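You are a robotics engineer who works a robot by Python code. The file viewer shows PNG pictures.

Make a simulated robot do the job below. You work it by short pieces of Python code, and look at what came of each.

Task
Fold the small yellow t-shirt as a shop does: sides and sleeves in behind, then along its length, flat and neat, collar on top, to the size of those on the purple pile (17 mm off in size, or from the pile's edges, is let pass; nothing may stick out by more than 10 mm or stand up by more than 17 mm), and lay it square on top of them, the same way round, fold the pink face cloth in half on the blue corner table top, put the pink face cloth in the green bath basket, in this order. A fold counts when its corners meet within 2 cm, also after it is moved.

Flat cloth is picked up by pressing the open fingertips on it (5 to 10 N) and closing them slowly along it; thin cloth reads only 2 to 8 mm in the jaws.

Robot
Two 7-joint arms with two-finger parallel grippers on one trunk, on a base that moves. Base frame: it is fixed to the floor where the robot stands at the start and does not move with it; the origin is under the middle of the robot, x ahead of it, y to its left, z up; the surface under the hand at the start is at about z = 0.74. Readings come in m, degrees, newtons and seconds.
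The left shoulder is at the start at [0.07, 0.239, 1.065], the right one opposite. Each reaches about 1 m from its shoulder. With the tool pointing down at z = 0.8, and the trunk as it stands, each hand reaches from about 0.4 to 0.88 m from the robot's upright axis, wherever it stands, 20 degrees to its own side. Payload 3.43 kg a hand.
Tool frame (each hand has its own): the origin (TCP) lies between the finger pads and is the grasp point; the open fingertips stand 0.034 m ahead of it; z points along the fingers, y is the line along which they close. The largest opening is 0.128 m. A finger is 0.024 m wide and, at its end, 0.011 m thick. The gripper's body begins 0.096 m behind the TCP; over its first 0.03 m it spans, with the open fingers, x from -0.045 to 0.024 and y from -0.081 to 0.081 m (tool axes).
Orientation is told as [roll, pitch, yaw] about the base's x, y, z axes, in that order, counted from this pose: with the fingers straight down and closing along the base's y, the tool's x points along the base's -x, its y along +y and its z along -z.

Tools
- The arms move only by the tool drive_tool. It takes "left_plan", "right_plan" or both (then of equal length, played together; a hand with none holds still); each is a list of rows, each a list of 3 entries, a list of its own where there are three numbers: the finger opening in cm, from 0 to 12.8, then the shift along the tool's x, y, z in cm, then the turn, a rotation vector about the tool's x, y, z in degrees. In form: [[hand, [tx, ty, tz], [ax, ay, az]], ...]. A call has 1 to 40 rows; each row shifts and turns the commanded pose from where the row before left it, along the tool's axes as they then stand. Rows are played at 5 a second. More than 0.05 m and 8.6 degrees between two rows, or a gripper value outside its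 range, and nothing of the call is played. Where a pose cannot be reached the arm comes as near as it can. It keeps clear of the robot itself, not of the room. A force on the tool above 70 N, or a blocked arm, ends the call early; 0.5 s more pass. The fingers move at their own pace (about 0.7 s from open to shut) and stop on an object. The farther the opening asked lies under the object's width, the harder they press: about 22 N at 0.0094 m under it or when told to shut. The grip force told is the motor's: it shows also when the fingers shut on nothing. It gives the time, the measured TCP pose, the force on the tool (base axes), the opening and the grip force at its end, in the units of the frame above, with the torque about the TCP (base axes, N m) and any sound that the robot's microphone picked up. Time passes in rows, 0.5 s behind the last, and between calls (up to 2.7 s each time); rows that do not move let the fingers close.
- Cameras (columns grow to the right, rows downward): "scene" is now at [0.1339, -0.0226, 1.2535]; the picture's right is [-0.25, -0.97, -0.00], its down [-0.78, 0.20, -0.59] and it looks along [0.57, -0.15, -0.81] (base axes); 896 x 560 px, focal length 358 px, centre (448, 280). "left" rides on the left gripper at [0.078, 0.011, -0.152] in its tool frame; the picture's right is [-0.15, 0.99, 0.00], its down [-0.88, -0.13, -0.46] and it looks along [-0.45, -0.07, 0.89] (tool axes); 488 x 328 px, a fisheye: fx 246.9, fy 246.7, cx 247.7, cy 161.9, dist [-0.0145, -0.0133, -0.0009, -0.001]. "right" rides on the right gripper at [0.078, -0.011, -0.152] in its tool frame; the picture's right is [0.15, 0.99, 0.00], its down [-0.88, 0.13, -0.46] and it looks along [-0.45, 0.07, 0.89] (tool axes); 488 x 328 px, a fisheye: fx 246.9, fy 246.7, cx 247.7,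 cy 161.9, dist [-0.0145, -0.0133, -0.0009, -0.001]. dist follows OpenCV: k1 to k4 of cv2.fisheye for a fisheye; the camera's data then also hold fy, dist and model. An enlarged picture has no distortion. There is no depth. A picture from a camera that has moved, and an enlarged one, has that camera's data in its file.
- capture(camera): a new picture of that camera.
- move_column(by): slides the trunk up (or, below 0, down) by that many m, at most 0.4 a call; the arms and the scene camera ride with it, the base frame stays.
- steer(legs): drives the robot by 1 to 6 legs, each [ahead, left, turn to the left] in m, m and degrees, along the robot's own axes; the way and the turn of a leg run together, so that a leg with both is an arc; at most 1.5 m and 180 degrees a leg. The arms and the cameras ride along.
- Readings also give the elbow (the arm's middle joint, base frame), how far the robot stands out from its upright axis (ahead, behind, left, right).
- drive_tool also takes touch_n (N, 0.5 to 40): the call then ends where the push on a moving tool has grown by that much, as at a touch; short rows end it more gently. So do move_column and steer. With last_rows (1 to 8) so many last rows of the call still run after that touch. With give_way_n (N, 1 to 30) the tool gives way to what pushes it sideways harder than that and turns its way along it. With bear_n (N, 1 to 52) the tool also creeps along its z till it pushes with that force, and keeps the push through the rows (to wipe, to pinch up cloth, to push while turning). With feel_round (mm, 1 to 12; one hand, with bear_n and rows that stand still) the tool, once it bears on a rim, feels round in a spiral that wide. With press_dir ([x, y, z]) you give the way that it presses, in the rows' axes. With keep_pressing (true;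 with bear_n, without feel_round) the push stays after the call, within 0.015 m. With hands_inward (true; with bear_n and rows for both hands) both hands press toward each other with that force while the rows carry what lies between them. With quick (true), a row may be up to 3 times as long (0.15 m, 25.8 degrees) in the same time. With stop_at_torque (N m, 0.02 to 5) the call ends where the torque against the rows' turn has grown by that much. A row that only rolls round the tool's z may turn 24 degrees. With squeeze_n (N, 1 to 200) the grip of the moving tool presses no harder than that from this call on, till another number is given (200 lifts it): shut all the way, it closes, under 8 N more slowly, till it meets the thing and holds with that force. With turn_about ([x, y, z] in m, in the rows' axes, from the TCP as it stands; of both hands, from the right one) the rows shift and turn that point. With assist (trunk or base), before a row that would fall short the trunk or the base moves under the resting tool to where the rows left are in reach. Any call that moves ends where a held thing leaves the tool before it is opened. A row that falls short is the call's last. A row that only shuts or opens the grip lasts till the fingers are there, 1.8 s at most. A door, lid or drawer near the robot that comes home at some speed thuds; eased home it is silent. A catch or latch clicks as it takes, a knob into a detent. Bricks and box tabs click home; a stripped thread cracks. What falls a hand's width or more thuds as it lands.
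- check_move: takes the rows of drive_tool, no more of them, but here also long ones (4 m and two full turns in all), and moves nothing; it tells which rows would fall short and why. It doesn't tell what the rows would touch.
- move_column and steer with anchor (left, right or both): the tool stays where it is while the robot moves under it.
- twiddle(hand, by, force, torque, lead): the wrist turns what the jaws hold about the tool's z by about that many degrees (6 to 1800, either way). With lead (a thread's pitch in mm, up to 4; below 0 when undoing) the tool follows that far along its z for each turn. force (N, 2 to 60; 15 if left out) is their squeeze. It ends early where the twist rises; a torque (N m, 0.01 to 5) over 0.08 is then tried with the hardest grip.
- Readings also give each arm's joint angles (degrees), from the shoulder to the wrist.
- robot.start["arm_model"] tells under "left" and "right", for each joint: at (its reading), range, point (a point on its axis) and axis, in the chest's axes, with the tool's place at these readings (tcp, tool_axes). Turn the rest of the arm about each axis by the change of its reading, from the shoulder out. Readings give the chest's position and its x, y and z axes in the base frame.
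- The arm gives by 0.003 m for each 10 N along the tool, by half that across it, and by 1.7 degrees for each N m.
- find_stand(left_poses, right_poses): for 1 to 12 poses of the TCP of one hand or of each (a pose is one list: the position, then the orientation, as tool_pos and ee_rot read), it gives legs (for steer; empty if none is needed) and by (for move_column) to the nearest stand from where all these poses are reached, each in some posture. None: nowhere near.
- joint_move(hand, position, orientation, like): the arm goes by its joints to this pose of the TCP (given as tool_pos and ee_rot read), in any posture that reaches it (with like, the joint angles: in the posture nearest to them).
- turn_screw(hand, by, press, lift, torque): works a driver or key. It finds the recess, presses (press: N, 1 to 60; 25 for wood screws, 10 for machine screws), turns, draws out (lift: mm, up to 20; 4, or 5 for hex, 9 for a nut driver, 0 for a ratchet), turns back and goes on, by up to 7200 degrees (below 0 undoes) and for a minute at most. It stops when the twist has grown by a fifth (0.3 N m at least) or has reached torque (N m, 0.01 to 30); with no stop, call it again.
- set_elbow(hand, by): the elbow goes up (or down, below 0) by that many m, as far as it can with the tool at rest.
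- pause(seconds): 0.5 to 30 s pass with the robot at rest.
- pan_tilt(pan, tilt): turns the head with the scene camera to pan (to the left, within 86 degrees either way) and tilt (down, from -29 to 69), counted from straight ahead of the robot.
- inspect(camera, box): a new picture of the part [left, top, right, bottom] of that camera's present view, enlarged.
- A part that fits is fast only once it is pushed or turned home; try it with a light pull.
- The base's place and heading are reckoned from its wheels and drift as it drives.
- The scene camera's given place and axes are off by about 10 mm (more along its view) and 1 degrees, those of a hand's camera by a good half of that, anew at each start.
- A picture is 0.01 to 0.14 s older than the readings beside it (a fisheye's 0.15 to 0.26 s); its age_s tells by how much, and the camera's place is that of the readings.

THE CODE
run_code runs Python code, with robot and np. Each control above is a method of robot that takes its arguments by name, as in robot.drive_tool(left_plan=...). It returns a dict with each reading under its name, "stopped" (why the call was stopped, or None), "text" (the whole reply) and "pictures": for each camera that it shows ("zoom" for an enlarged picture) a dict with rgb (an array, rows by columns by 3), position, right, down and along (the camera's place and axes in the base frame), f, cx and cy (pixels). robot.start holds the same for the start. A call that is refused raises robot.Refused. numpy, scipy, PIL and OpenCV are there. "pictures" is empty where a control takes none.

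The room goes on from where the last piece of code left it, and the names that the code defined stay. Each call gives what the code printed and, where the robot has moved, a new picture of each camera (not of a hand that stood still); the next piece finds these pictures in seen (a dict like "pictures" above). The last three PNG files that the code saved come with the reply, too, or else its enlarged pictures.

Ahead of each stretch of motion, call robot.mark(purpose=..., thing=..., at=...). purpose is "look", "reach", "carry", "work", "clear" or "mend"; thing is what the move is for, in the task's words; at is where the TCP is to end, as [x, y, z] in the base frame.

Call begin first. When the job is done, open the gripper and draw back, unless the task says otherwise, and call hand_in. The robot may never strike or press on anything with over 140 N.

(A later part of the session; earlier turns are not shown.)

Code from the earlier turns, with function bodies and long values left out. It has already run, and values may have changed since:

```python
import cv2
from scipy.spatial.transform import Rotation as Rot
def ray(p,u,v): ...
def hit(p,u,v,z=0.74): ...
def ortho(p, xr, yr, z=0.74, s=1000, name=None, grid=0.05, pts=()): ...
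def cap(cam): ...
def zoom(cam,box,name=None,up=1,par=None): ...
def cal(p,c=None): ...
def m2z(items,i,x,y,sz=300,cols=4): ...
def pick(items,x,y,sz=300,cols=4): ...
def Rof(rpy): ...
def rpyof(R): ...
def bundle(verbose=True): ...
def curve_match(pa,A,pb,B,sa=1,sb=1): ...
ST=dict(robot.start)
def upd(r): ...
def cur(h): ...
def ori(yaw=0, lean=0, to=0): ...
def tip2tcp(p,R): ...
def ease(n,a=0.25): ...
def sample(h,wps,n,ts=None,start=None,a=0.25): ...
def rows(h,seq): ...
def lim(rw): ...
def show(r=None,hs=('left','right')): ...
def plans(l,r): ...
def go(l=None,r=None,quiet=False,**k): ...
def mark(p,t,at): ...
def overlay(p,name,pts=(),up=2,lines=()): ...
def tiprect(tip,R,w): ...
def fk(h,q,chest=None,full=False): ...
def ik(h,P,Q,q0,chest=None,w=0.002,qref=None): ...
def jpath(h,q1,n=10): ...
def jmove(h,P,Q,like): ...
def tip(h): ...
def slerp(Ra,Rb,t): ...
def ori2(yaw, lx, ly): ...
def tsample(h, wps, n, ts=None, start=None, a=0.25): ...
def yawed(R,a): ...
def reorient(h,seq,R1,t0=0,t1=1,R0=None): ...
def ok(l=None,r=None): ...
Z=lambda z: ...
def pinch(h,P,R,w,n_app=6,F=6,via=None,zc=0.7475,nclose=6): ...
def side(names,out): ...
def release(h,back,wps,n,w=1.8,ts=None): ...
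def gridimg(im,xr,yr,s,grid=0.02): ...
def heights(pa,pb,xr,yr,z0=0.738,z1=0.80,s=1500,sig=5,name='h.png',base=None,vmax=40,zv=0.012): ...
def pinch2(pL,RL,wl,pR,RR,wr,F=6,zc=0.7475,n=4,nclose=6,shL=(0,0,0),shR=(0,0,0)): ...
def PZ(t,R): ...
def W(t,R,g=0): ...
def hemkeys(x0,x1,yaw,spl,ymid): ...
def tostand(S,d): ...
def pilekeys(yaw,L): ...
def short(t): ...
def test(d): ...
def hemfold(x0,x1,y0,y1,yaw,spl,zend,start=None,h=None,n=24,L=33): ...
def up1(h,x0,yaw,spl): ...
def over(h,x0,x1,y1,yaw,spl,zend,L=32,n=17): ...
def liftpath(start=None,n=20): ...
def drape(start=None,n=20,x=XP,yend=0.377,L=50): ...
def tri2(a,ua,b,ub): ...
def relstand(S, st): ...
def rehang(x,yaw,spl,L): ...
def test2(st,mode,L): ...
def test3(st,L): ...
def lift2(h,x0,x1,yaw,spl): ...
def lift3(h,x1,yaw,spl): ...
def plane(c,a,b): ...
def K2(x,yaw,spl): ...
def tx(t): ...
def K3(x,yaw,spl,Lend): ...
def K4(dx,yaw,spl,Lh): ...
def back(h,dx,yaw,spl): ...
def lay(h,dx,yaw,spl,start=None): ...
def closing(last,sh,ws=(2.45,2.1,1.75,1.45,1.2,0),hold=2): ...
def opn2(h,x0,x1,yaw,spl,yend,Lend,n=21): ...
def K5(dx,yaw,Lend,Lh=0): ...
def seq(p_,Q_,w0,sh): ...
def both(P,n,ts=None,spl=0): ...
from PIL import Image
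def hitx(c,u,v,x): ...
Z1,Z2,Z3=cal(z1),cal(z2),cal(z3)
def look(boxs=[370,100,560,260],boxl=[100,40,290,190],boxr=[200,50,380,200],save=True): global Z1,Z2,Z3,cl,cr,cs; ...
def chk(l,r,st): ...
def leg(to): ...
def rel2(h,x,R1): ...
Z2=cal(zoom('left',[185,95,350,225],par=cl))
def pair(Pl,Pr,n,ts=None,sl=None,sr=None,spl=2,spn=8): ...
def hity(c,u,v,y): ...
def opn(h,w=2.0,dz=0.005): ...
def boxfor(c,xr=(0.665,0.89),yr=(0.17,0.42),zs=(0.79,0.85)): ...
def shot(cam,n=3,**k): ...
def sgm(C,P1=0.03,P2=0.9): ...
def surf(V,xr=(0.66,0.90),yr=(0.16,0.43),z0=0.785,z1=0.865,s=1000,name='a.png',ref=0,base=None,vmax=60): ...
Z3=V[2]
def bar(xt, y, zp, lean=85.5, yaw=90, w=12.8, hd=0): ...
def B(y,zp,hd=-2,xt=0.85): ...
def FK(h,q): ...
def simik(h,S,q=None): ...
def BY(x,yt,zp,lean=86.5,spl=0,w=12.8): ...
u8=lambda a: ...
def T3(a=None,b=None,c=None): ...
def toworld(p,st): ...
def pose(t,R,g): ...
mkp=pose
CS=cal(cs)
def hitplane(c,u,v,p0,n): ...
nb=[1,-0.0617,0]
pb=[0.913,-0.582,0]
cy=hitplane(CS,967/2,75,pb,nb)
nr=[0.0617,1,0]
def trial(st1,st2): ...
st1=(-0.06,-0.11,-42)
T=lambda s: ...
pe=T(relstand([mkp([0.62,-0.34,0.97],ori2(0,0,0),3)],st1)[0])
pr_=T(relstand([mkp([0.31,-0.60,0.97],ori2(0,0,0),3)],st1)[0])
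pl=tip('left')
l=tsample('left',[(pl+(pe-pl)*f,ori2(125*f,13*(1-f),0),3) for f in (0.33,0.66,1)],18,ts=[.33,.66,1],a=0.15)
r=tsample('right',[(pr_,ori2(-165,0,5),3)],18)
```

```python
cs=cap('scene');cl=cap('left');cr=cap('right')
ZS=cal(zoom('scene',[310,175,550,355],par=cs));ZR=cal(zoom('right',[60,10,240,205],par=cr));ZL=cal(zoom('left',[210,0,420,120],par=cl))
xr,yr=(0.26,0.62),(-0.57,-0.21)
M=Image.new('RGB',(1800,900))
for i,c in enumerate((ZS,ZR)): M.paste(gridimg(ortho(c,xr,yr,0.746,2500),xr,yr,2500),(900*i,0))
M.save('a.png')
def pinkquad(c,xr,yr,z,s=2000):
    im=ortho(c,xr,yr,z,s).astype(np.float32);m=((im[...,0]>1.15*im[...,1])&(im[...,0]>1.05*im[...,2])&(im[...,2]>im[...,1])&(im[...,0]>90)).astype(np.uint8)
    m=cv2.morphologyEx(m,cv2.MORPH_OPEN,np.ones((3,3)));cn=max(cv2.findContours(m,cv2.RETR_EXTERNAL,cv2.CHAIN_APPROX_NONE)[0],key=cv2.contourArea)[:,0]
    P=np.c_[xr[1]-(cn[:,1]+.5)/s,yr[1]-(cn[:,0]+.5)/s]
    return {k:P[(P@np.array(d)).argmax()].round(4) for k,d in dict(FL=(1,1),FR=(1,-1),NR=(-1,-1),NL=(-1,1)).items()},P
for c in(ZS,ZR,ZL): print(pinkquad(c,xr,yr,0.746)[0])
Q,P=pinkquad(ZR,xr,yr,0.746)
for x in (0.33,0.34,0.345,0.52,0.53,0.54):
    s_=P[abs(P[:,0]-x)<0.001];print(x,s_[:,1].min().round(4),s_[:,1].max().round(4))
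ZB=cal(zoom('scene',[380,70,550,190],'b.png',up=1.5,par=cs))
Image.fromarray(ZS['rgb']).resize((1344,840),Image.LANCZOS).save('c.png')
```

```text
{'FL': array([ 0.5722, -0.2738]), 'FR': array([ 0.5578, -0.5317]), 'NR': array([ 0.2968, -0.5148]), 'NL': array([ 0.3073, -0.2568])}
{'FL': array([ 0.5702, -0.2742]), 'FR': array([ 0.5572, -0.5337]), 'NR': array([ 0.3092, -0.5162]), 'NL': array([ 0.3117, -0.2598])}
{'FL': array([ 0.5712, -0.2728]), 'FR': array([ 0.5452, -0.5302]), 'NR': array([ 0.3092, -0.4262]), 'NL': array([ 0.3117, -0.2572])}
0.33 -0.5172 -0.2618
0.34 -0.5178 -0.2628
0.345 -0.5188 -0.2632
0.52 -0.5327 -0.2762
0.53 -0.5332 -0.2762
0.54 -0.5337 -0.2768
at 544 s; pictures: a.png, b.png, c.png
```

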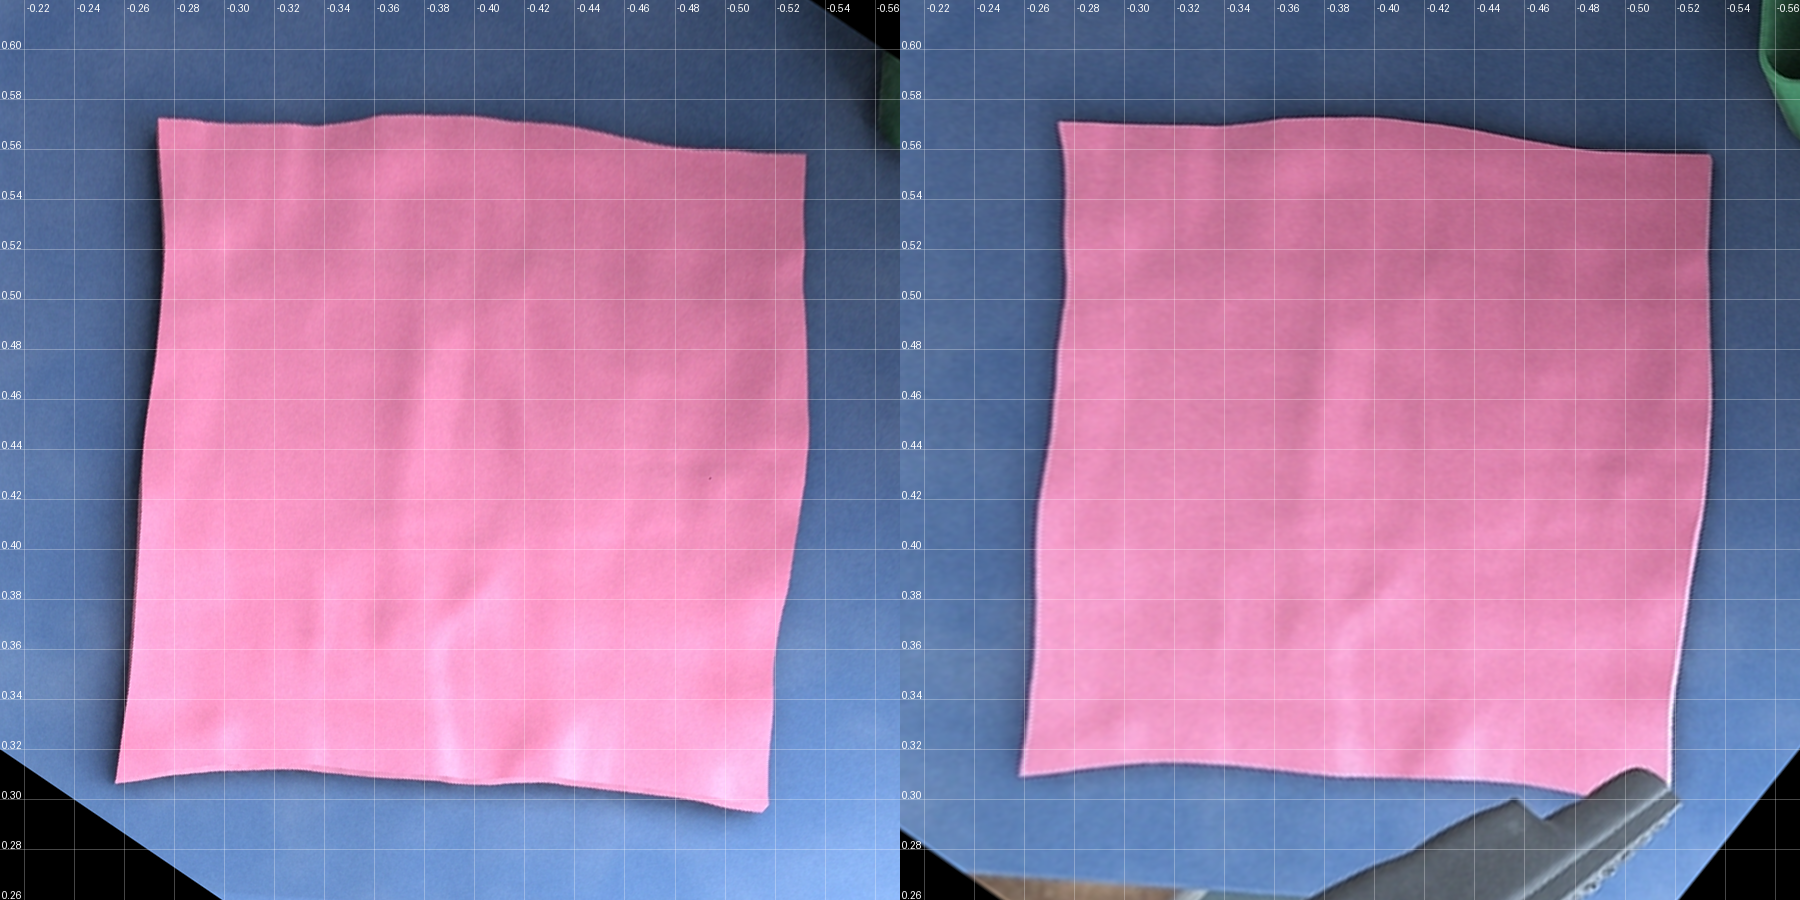

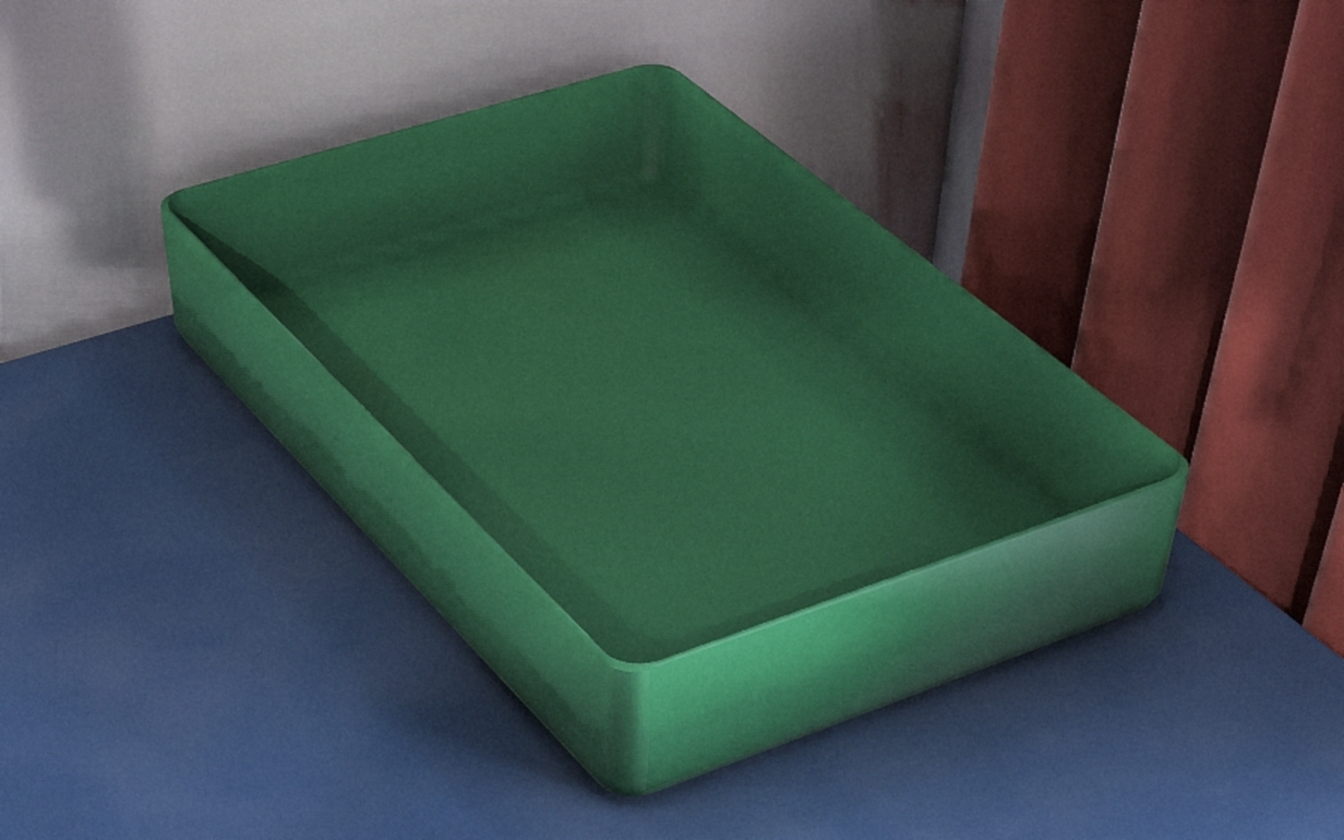

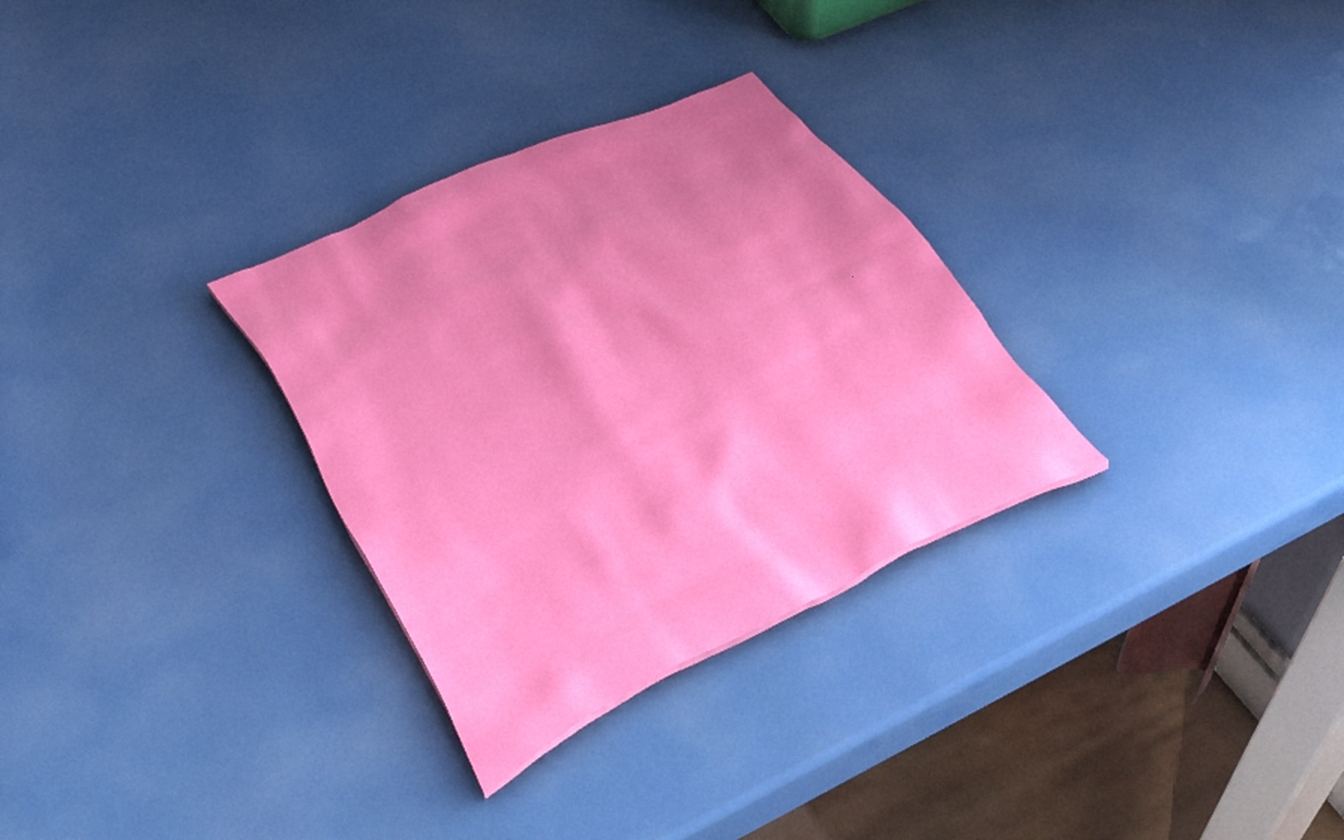

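```python
YL,YR=176.5,-183.5
def O(h,lx,ly):
    # cloth-aligned orientation: cloth is turned -3.2 deg
    return Rot.from_euler('z',-3.2,degrees=True).as_matrix()@ori2(180,lx,ly)
PF=np.array([0.5275,-0.5205]);PN=np.array([0.329,-0.506])
l=tsample('left',[([0.585,-0.42,0.915],ori2(112,0,0),3),([0.54,-0.505,0.83],ori2(162,0,1),3),([*PF,0.775],O('left',0,2),3),([*PF,0.7475],O('left',0,2),3)],23,ts=[0.33,0.66,0.85,1],a=0.18)
r=tsample('right',[([0.315,-0.565,0.915],ori2(-210,0,2),3),([0.326,-0.515,0.83],ori2(-190,0,2),3),([*PN,0.775],O('right',0,2),3),([*PN,0.7475],O('right',0,2),3)],23,ts=[0.33,0.66,0.85,1],a=0.18)
for h,S in(('left',l),('right',r)):
    o_=simik(h,S);E=np.array([z[1][3] for z in o_]);print(h,o_[-1][0].round(0),'elbow end',E[-1].round(2),'min y %.2f min z %.2f'%(E[:,1].min(),E[:,2].min()))
if ok(l,r):
    mark('reach','pink face cloth',l[-1][0])
    o=go(l,r);print(ST['left_elbow'],ST['right_elbow'])
    if not o['stopped']:
        S={h:[(*cur(h),3.0)]*3+closing((*cur(h),3.0),[0.0005,0.010,0],ws=(2.65,2.3,1.95,1.6,1.3,0),hold=2) for h in('left','right')}
        o=go(S['left'],S['right'],bear_n=6);print(tip('left'),tip('right'))
        look(boxs=[310,150,570,355],boxl=[170,60,330,220],boxr=[170,60,330,220])
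```

```text
left [  92.   15. -103.   70.  -84.   81.   93.] elbow end [ 0.53 -0.2   1.08] min y -0.20 min z 1.08
right [ 105.   18. -119.  105.  -79.   62.   41.] elbow end [ 0.07 -0.68  1.16] min y -0.68 min z 1.16
{'left_plan': (np.float64(2.13), np.float64(7.57)), 'right_plan': (np.float64(1.63), np.float64(3.03))} every row is in reach
left [0.527, -0.5221, 0.7813] [-2.2, 0.0, 176.8] w 0.0302 g 0.1 F [-0.4, 0.4, 0.1] q [92.1, 15.6, -102.1, 70.8, -84.4, 81.9, 93.4]
right [0.3276, -0.5073, 0.7817] [-1.7, 0.0, 176.8] w 0.0302 g 0.1 F [-0.2, -0.2, 0.3] q [105.2, 18.1, -118.2, 105.5, -80.1, 62.8, 42.3]
t 549.0 chest [-0.0493, -0.109, 1.0685]
[0.528, -0.194, 1.077] [0.068, -0.68, 1.163]
left [0.5267, -0.5127, 0.7774] [-1.7, 0.2, 176.8] w 0.0045 g 22.0 F [-1.5, -1.6, 5.8] q [91.9, 17.3, -102.2, 73.4, -85.1, 80.9, 94.5]
right [0.3292, -0.4973, 0.7769] [-2.1, 0.0, 176.8] w 0.0057 g 4.5 F [-0.1, -2.5, 5.4] q [104.5, 17.3, -118.0, 105.5, -80.4, 62.5, 43.3]
t 551.4 chest [-0.0502, -0.1085, 1.0685]
[ 0.5269 -0.5117  0.7434] [ 0.3293 -0.4961  0.7429]
at 551 s; pictures: scene, right, left, a.png, b.png, c.png
```

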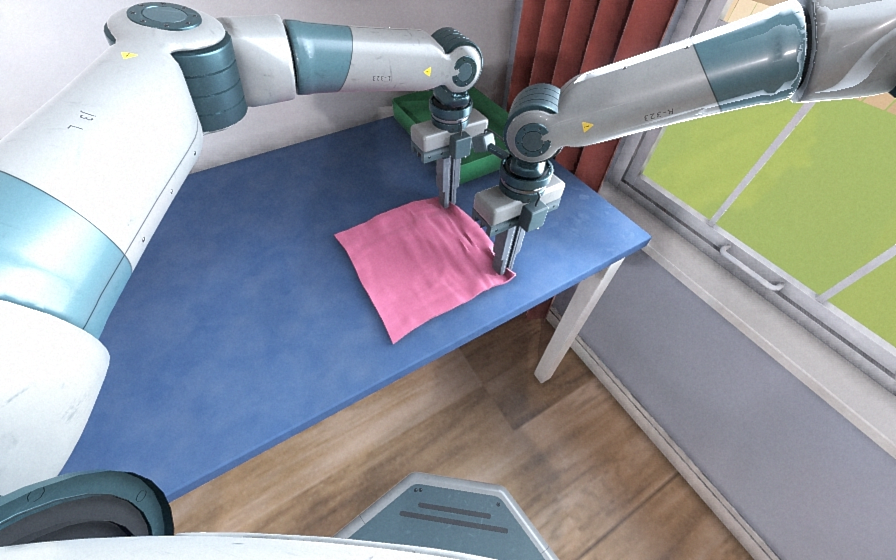

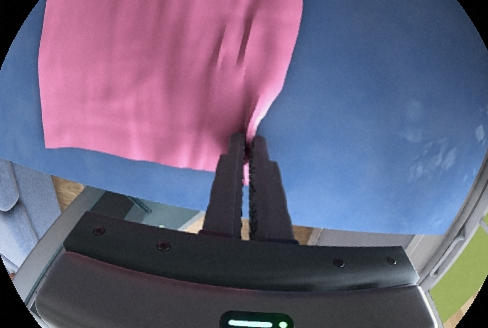

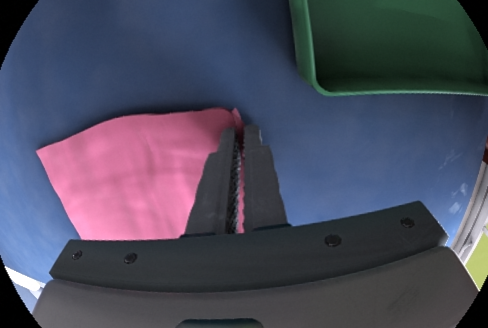

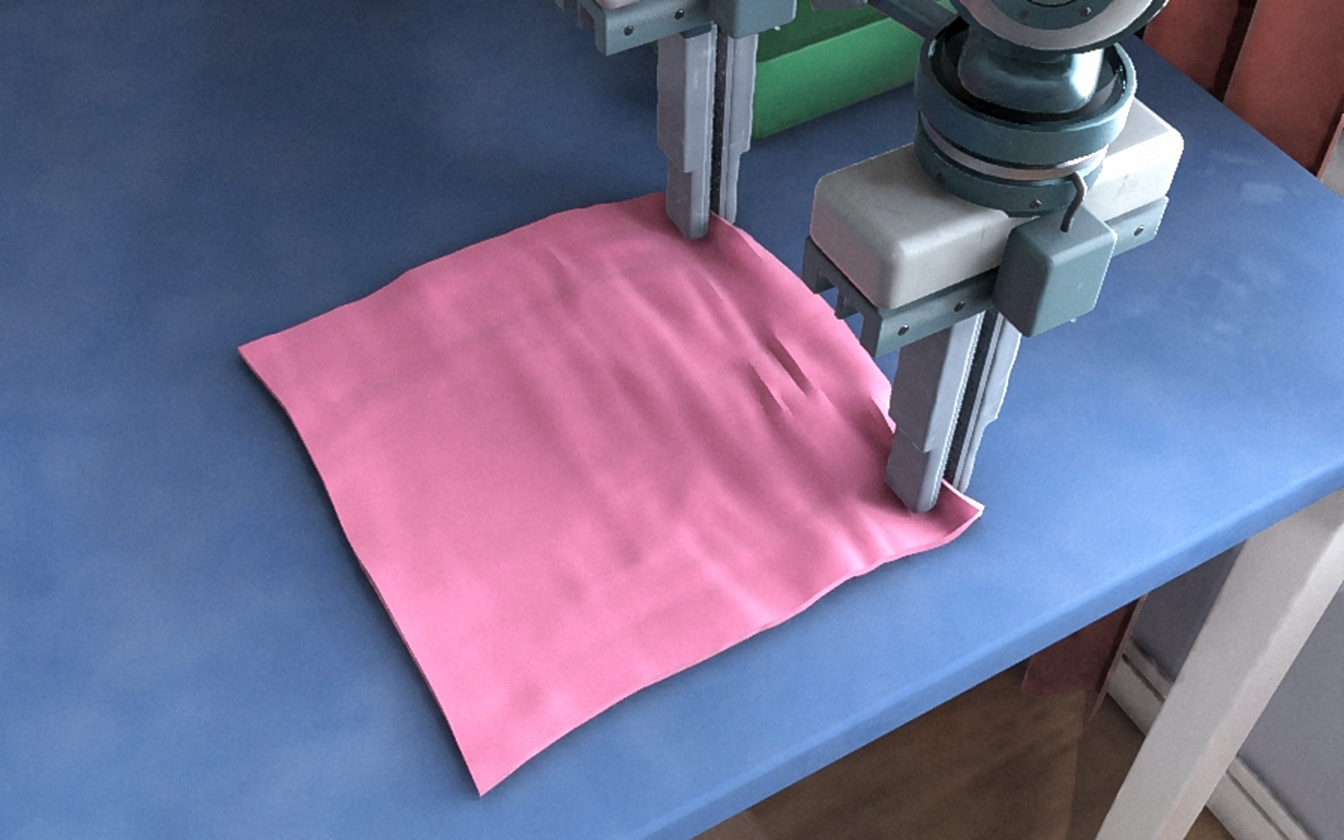

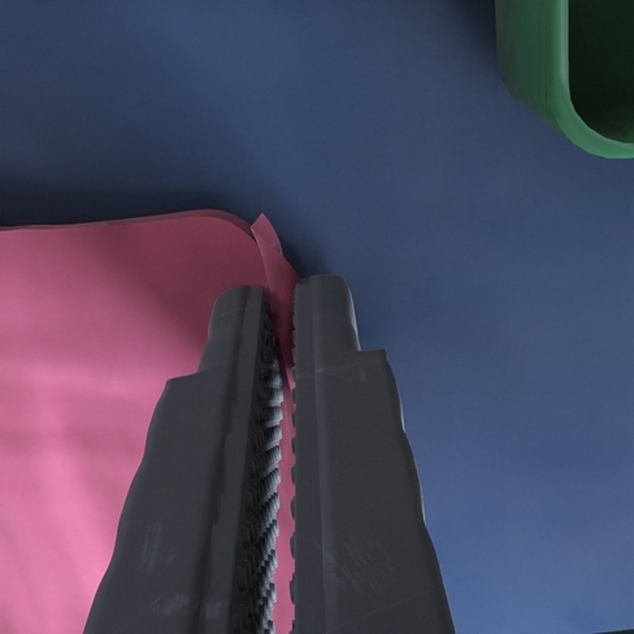

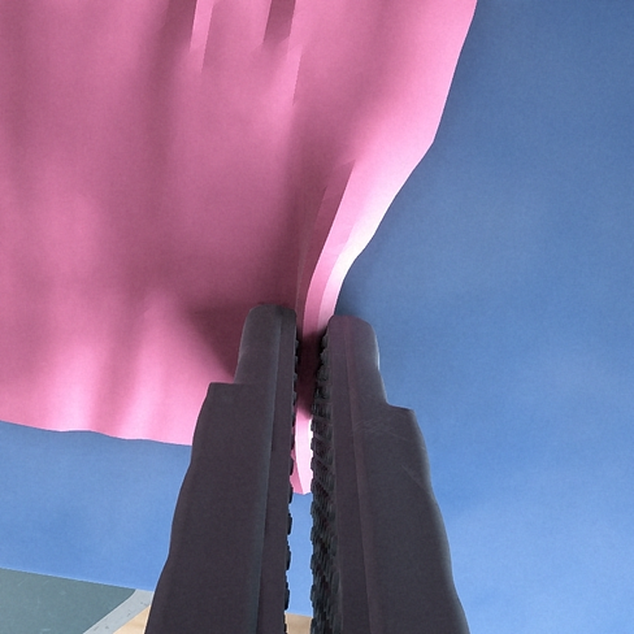

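```python
xr,yr=(0.26,0.62),(-0.57,-0.21)
Q,P=pinkquad(Z1,xr,yr,0.746);print(Q)
ye={}
for h,x in(('left',0.5405),('right',0.341)):
    s_=P[abs(P[:,0]-x)<0.0015];ye[h]=s_[:,1].max()-0.001;print(h,'left edge',ye[h].round(4),'span',(ye[h]-tip(h)[1]).round(4))
def arc(h,xe,ye_,d=0.022):
    t0=tip(h);t1=np.array([xe,ye_-d,0]);W=[]
    for f,z,a in[(0.04,0.775,0),(0.2,0.818,-3),(0.47,0.838,-12),(0.74,0.82,-23),(0.92,0.789,-31),(0.985,0.772,-33)]:
        p=t0+(t1-t0)*f;W.append(([p[0],p[1],z],O(h,0,a),0))
    return tsample(h,W,21,ts=[0.13,0.33,0.55,0.76,0.92,1])
l=arc('left',0.5405,ye['left']);r=arc('right',0.341,ye['right'])
for h,S in(('left',l),('right',r)):
    o_=simik(h,S);E=np.array([z[1][3] for z in o_]);print(h,o_[-1][0].round(0),'elbow end',E[-1].round(2),'min y %.2f min z %.2f'%(E[:,1].min(),E[:,2].min()))
if ok(l,r):
    mark('work','pink face cloth',l[-1][0])
    o=go(l,r);print(ST['left_elbow'],ST['right_elbow'],tip('left'),tip('right'))
    look(boxs=[290,150,550,365],boxl=[140,40,380,240],boxr=[140,40,380,240])
```

```text
{'FL': array([ 0.5712, -0.2808]), 'FR': array([ 0.5528, -0.5028]), 'NR': array([ 0.3042, -0.5042]), 'NL': array([ 0.3068, -0.2628])}
left left edge -0.2828 span 0.2289
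right left edge -0.2678 span 0.2283
left [  86.   66.  -97.  122. -101.   49.   97.] elbow end [0.56 0.17 1.05] min y -0.19 min z 1.05
right [ 102.  -23. -109.  100.  -88.   98.   81.] elbow end [ 0.25 -0.44  1.14] min y -0.68 min z 1.14
{'left_plan': (np.float64(1.97), np.float64(3.04)), 'right_plan': (np.float64(1.96), np.float64(3.04))} every row is in reach
left [0.5423, -0.2887, 0.7985] [32.5, 0.0, 176.9] w 0.004 g 21.8 F [-1.6, -0.6, 0.8] q [86.4, 66.4, -96.9, 122.3, -100.8, 49.8, 97.1]
right [0.3423, -0.2728, 0.7972] [33.2, 0.0, 176.9] w 0.0043 g 22.2 F [-2.2, -0.8, 0.6] q [101.8, -23.1, -109.0, 100.3, -87.9, 97.9, 81.8]
t 557.3 chest [-0.0486, -0.1059, 1.0671]
[0.563, 0.172, 1.051] [0.249, -0.436, 1.135] [ 0.5413 -0.3069  0.7698] [ 0.3413 -0.2914  0.7688]
at 557 s; pictures: scene, right, left, a.png, b.png, c.png
```

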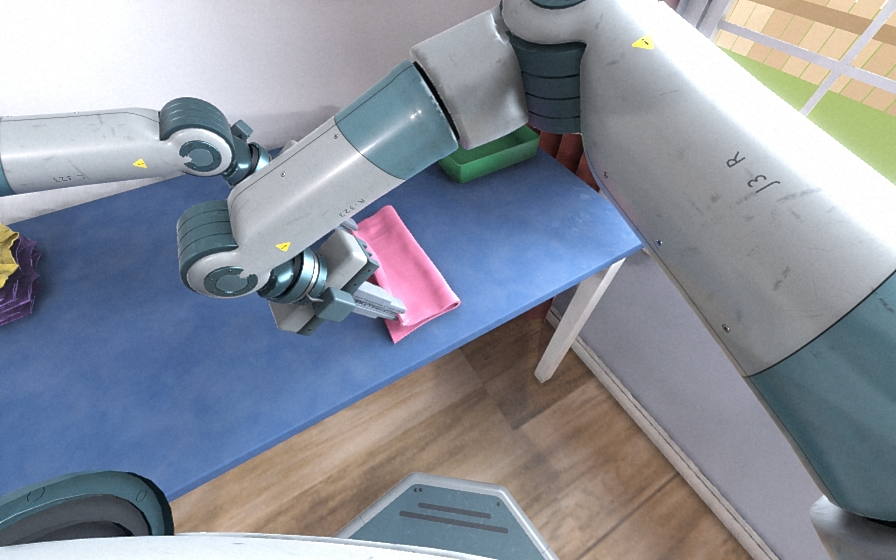

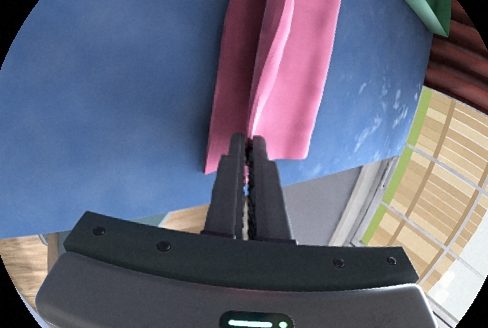

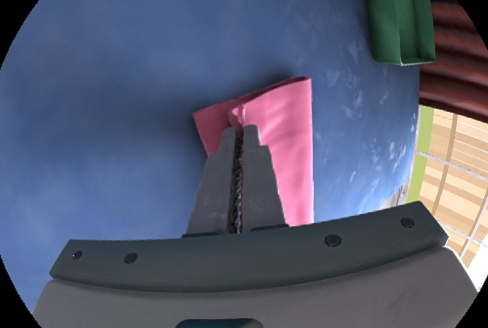

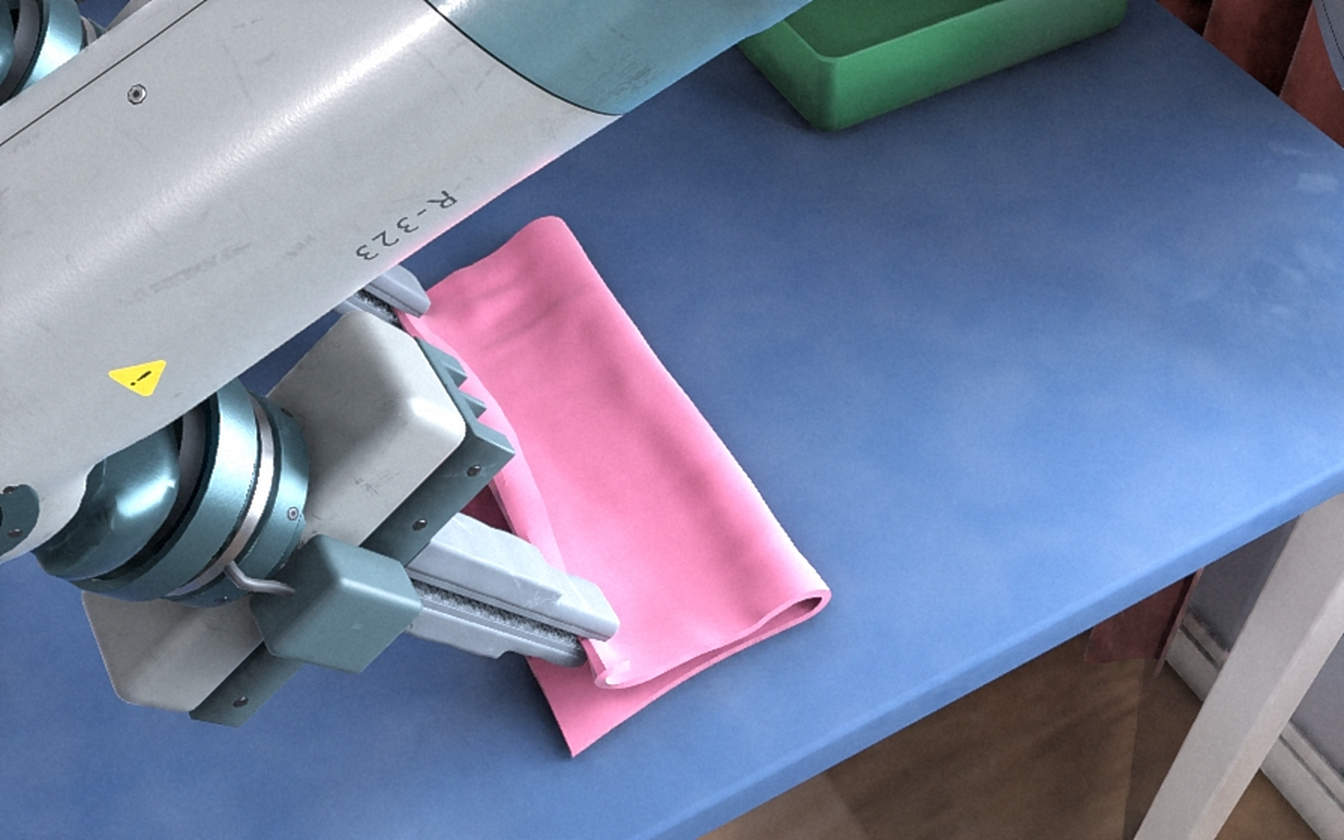

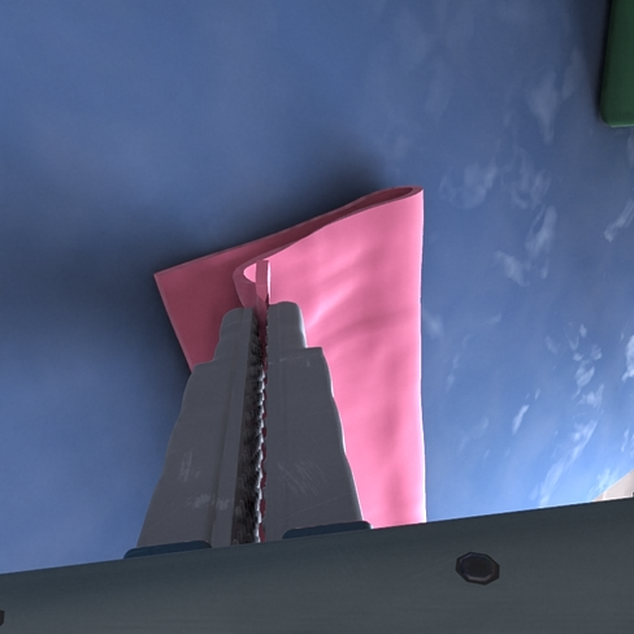

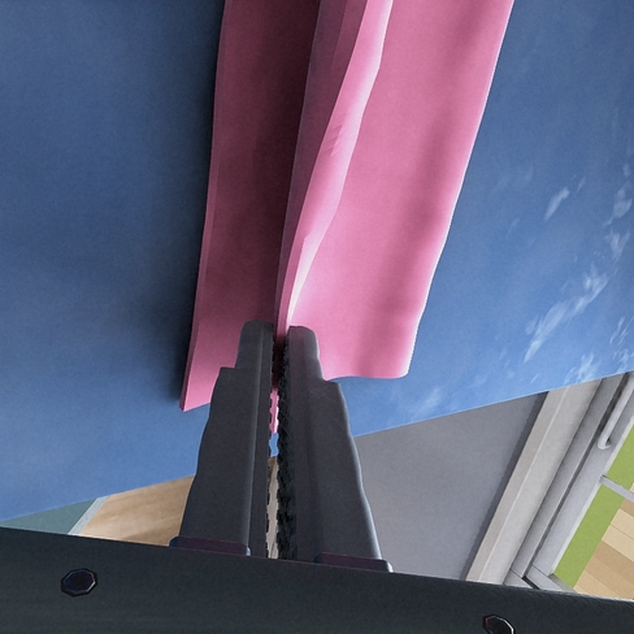

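```python
print('near bottom corner',T3((574,754),None,(182,409)),'apex',T3((829,598),None,(409,372)))
print('far bottom corner',hit(Z2,154/1.3,273/1.3,0.746).round(4),'apex',T3((556,218),(421,190)),hit(Z2,423/1.3,192/1.3,0.75).round(4))
print('near apex',hit(Z1,830/1.5,598/1.5,0.75).round(4),hit(Z3,410/1.3,372/1.3,0.75).round(4))
print('near top corner',hitx(Z1,625/1.5,660/1.5,0.311).round(4),hitx(Z1,598/1.5,680/1.5,0.311).round(4),'far top corner',hitx(Z2,263/1.3,260/1.3,0.57).round(4))
z=cal(zoom('scene',[375,285,465,350],'a.png',up=1.3,par=cs))
```

```text
near bottom corner (array([ 0.3087, -0.2636,  0.7432]), [0.0002, 0.0002]) apex (array([ 0.3076, -0.3861,  0.7547]), [0.002, 0.002])
far bottom corner [ 0.5713 -0.2818  0.746 ] apex (array([ 0.5698, -0.4013,  0.7591]), [0.0002, 0.0002]) [ 0.566 -0.412  0.75 ]
near apex [ 0.3083 -0.3866  0.75  ] [ 0.3041 -0.3955  0.75  ]
near top corner [ 0.311  -0.292   0.7851] [ 0.311  -0.28    0.7818] far top corner [ 0.57   -0.3114  0.7731]
at 557 s; pictures: a.png
```

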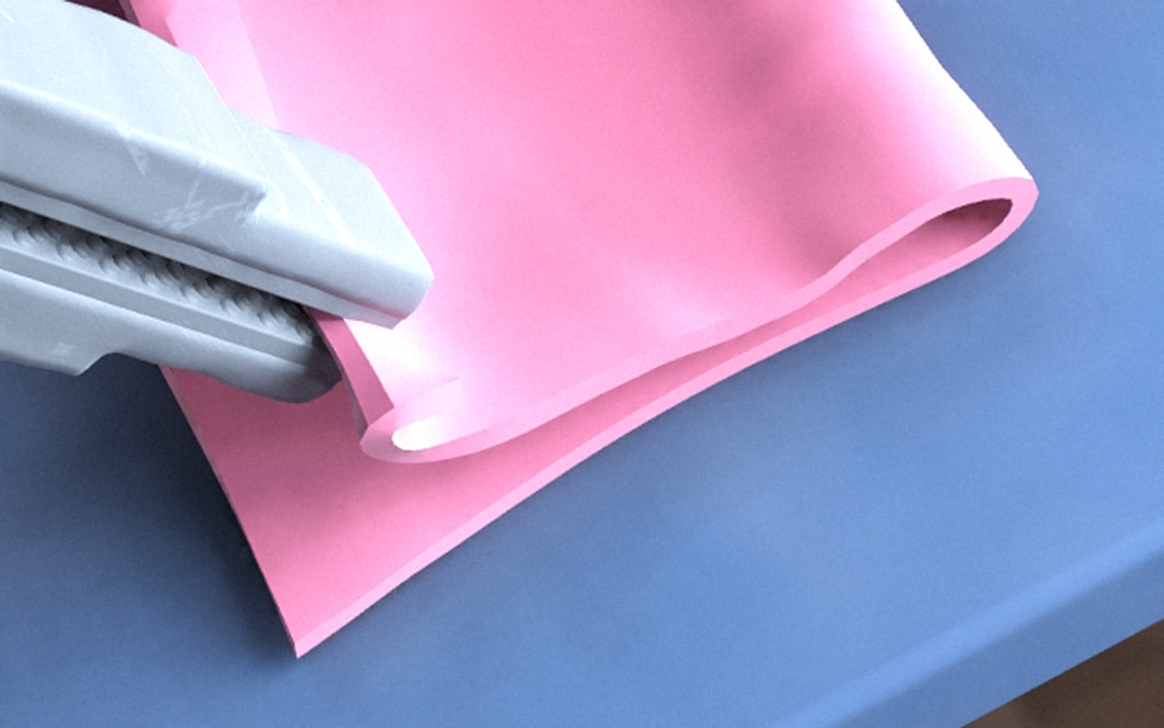

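```python
def rel3(h,xh):
    t=tip(h);R=O(h,0,-33);t1=t+[0,-0.003,0];t1[2]=0.762
    s=tsample(h,[(t1,R,0)],3)
    s+=[mkp(t1,R,1.0),mkp(t1,R,1.8),mkp(t1+[0,0.002,0],R,1.8)]
    s+=tsample(h,[(t1+[0.001,0.026,0.002],O(h,0,-28),1.8),(t1+[0.002,0.04,0.03],O(h,0,-16),2.8),([xh,t1[1]+0.02,0.84],O(h,0,-2),4.0)],13,ts=[0.35,0.65,1],start=s[-1])
    return s
l=rel3('left',0.533);r=rel3('right',0.347)
if ok(l,r):
    mark('clear','pink face cloth',l[-1][0])
    o=go(l,r);print(ST['left_elbow'],ST['right_elbow'],tip('left'),tip('right'))
    look(boxs=[290,150,550,365],boxl=[140,20,380,240],boxr=[140,20,380,240])
```

```text
{'left_plan': (np.float64(1.54), np.float64(3.76)), 'right_plan': (np.float64(1.51), np.float64(3.76))} every row is in reach
left [0.5336, -0.2884, 0.8738] [2.3, -0.3, 176.7] w 0.0403 g 0.0 F [-0.3, 0.1, -0.6] q [100.9, 50.2, -97.5, 113.3, -83.7, 85.7, 101.4]
right [0.3465, -0.2733, 0.8736] [2.2, 0.1, 176.9] w 0.0395 g 0.1 F [-0.8, 0.0, -0.5] q [99.6, -4.1, -91.9, 107.6, -82.7, 86.7, 72.2]
t 571.2 chest [-0.0489, -0.1071, 1.0679]
[0.585, 0.057, 1.12] [0.191, -0.564, 1.138] [ 0.5333 -0.2898  0.8398] [ 0.3465 -0.2746  0.8396]
at 571 s; pictures: scene, right, left, a.png, b.png, c.png
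```

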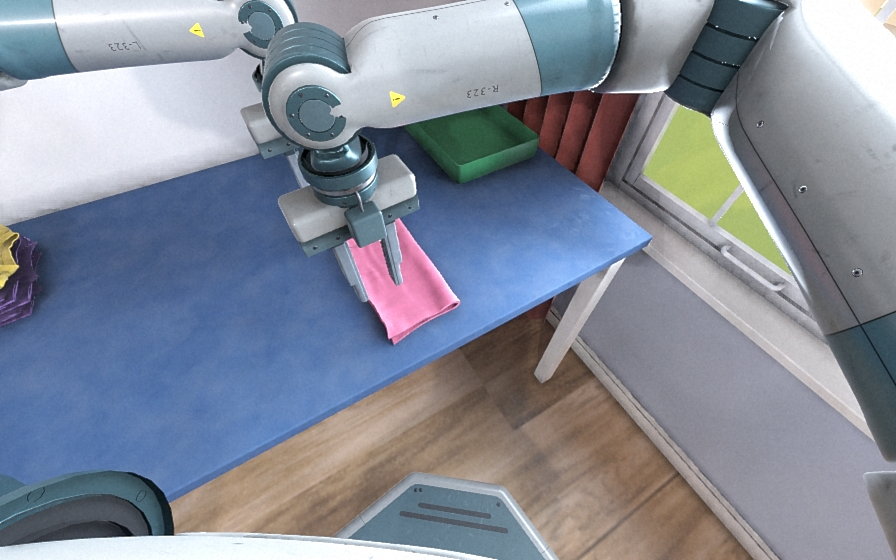

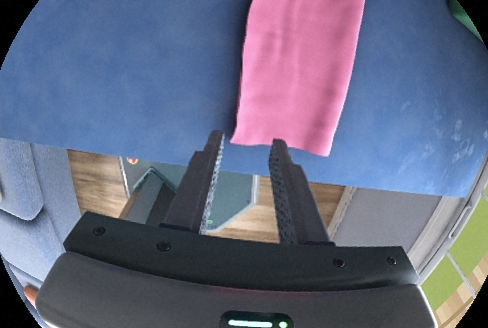

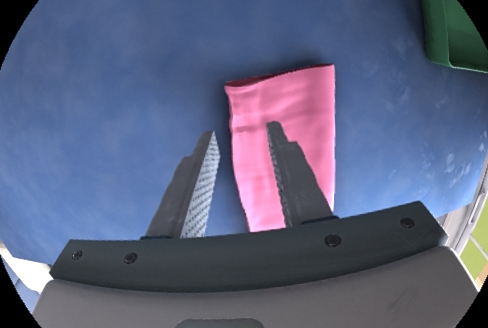

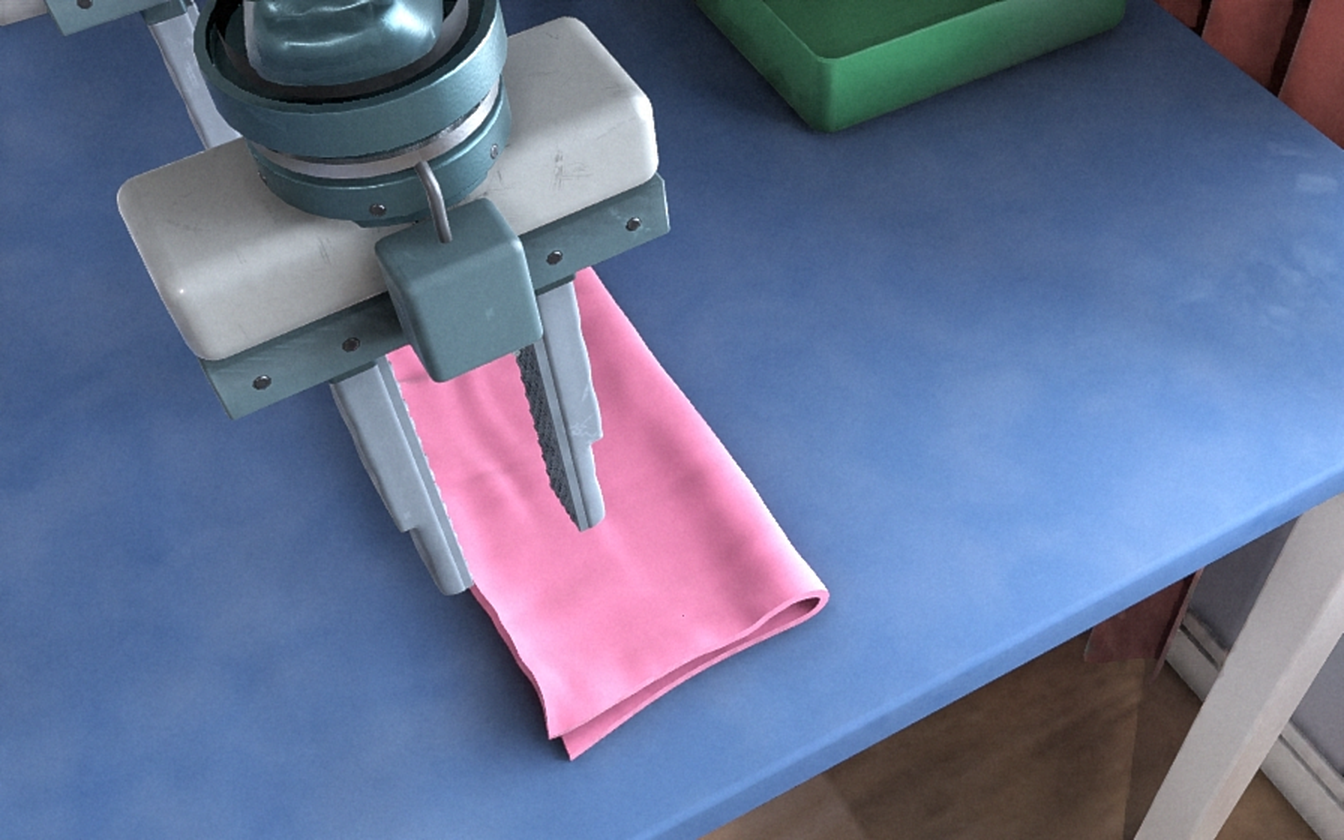

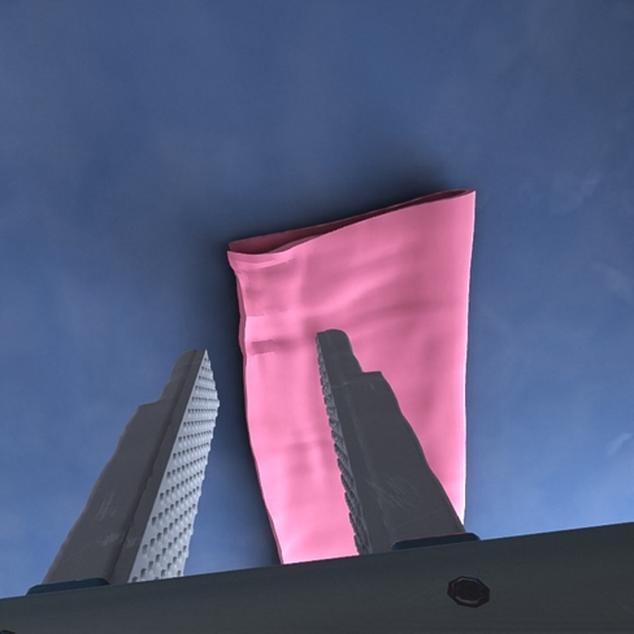

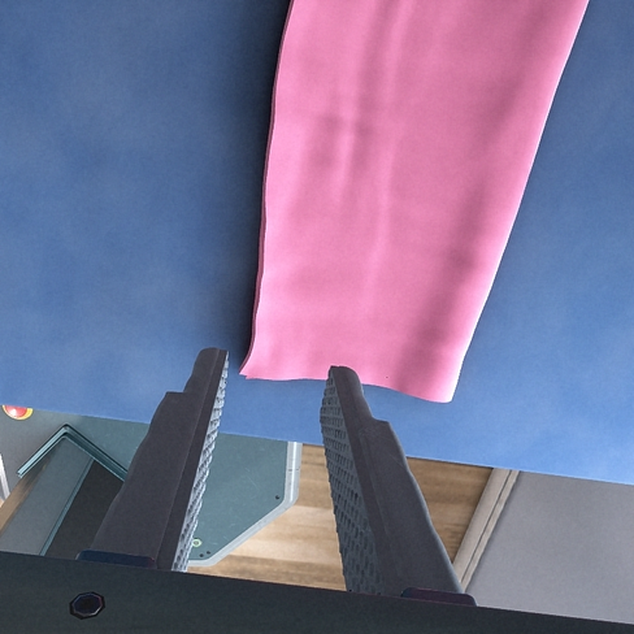

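```python
print(tip('left'),tip('right'))
look()
```

```text
[ 0.5333 -0.2898  0.8398] [ 0.3465 -0.2746  0.8396]
at 571 s; pictures: a.png, b.png, c.png
```

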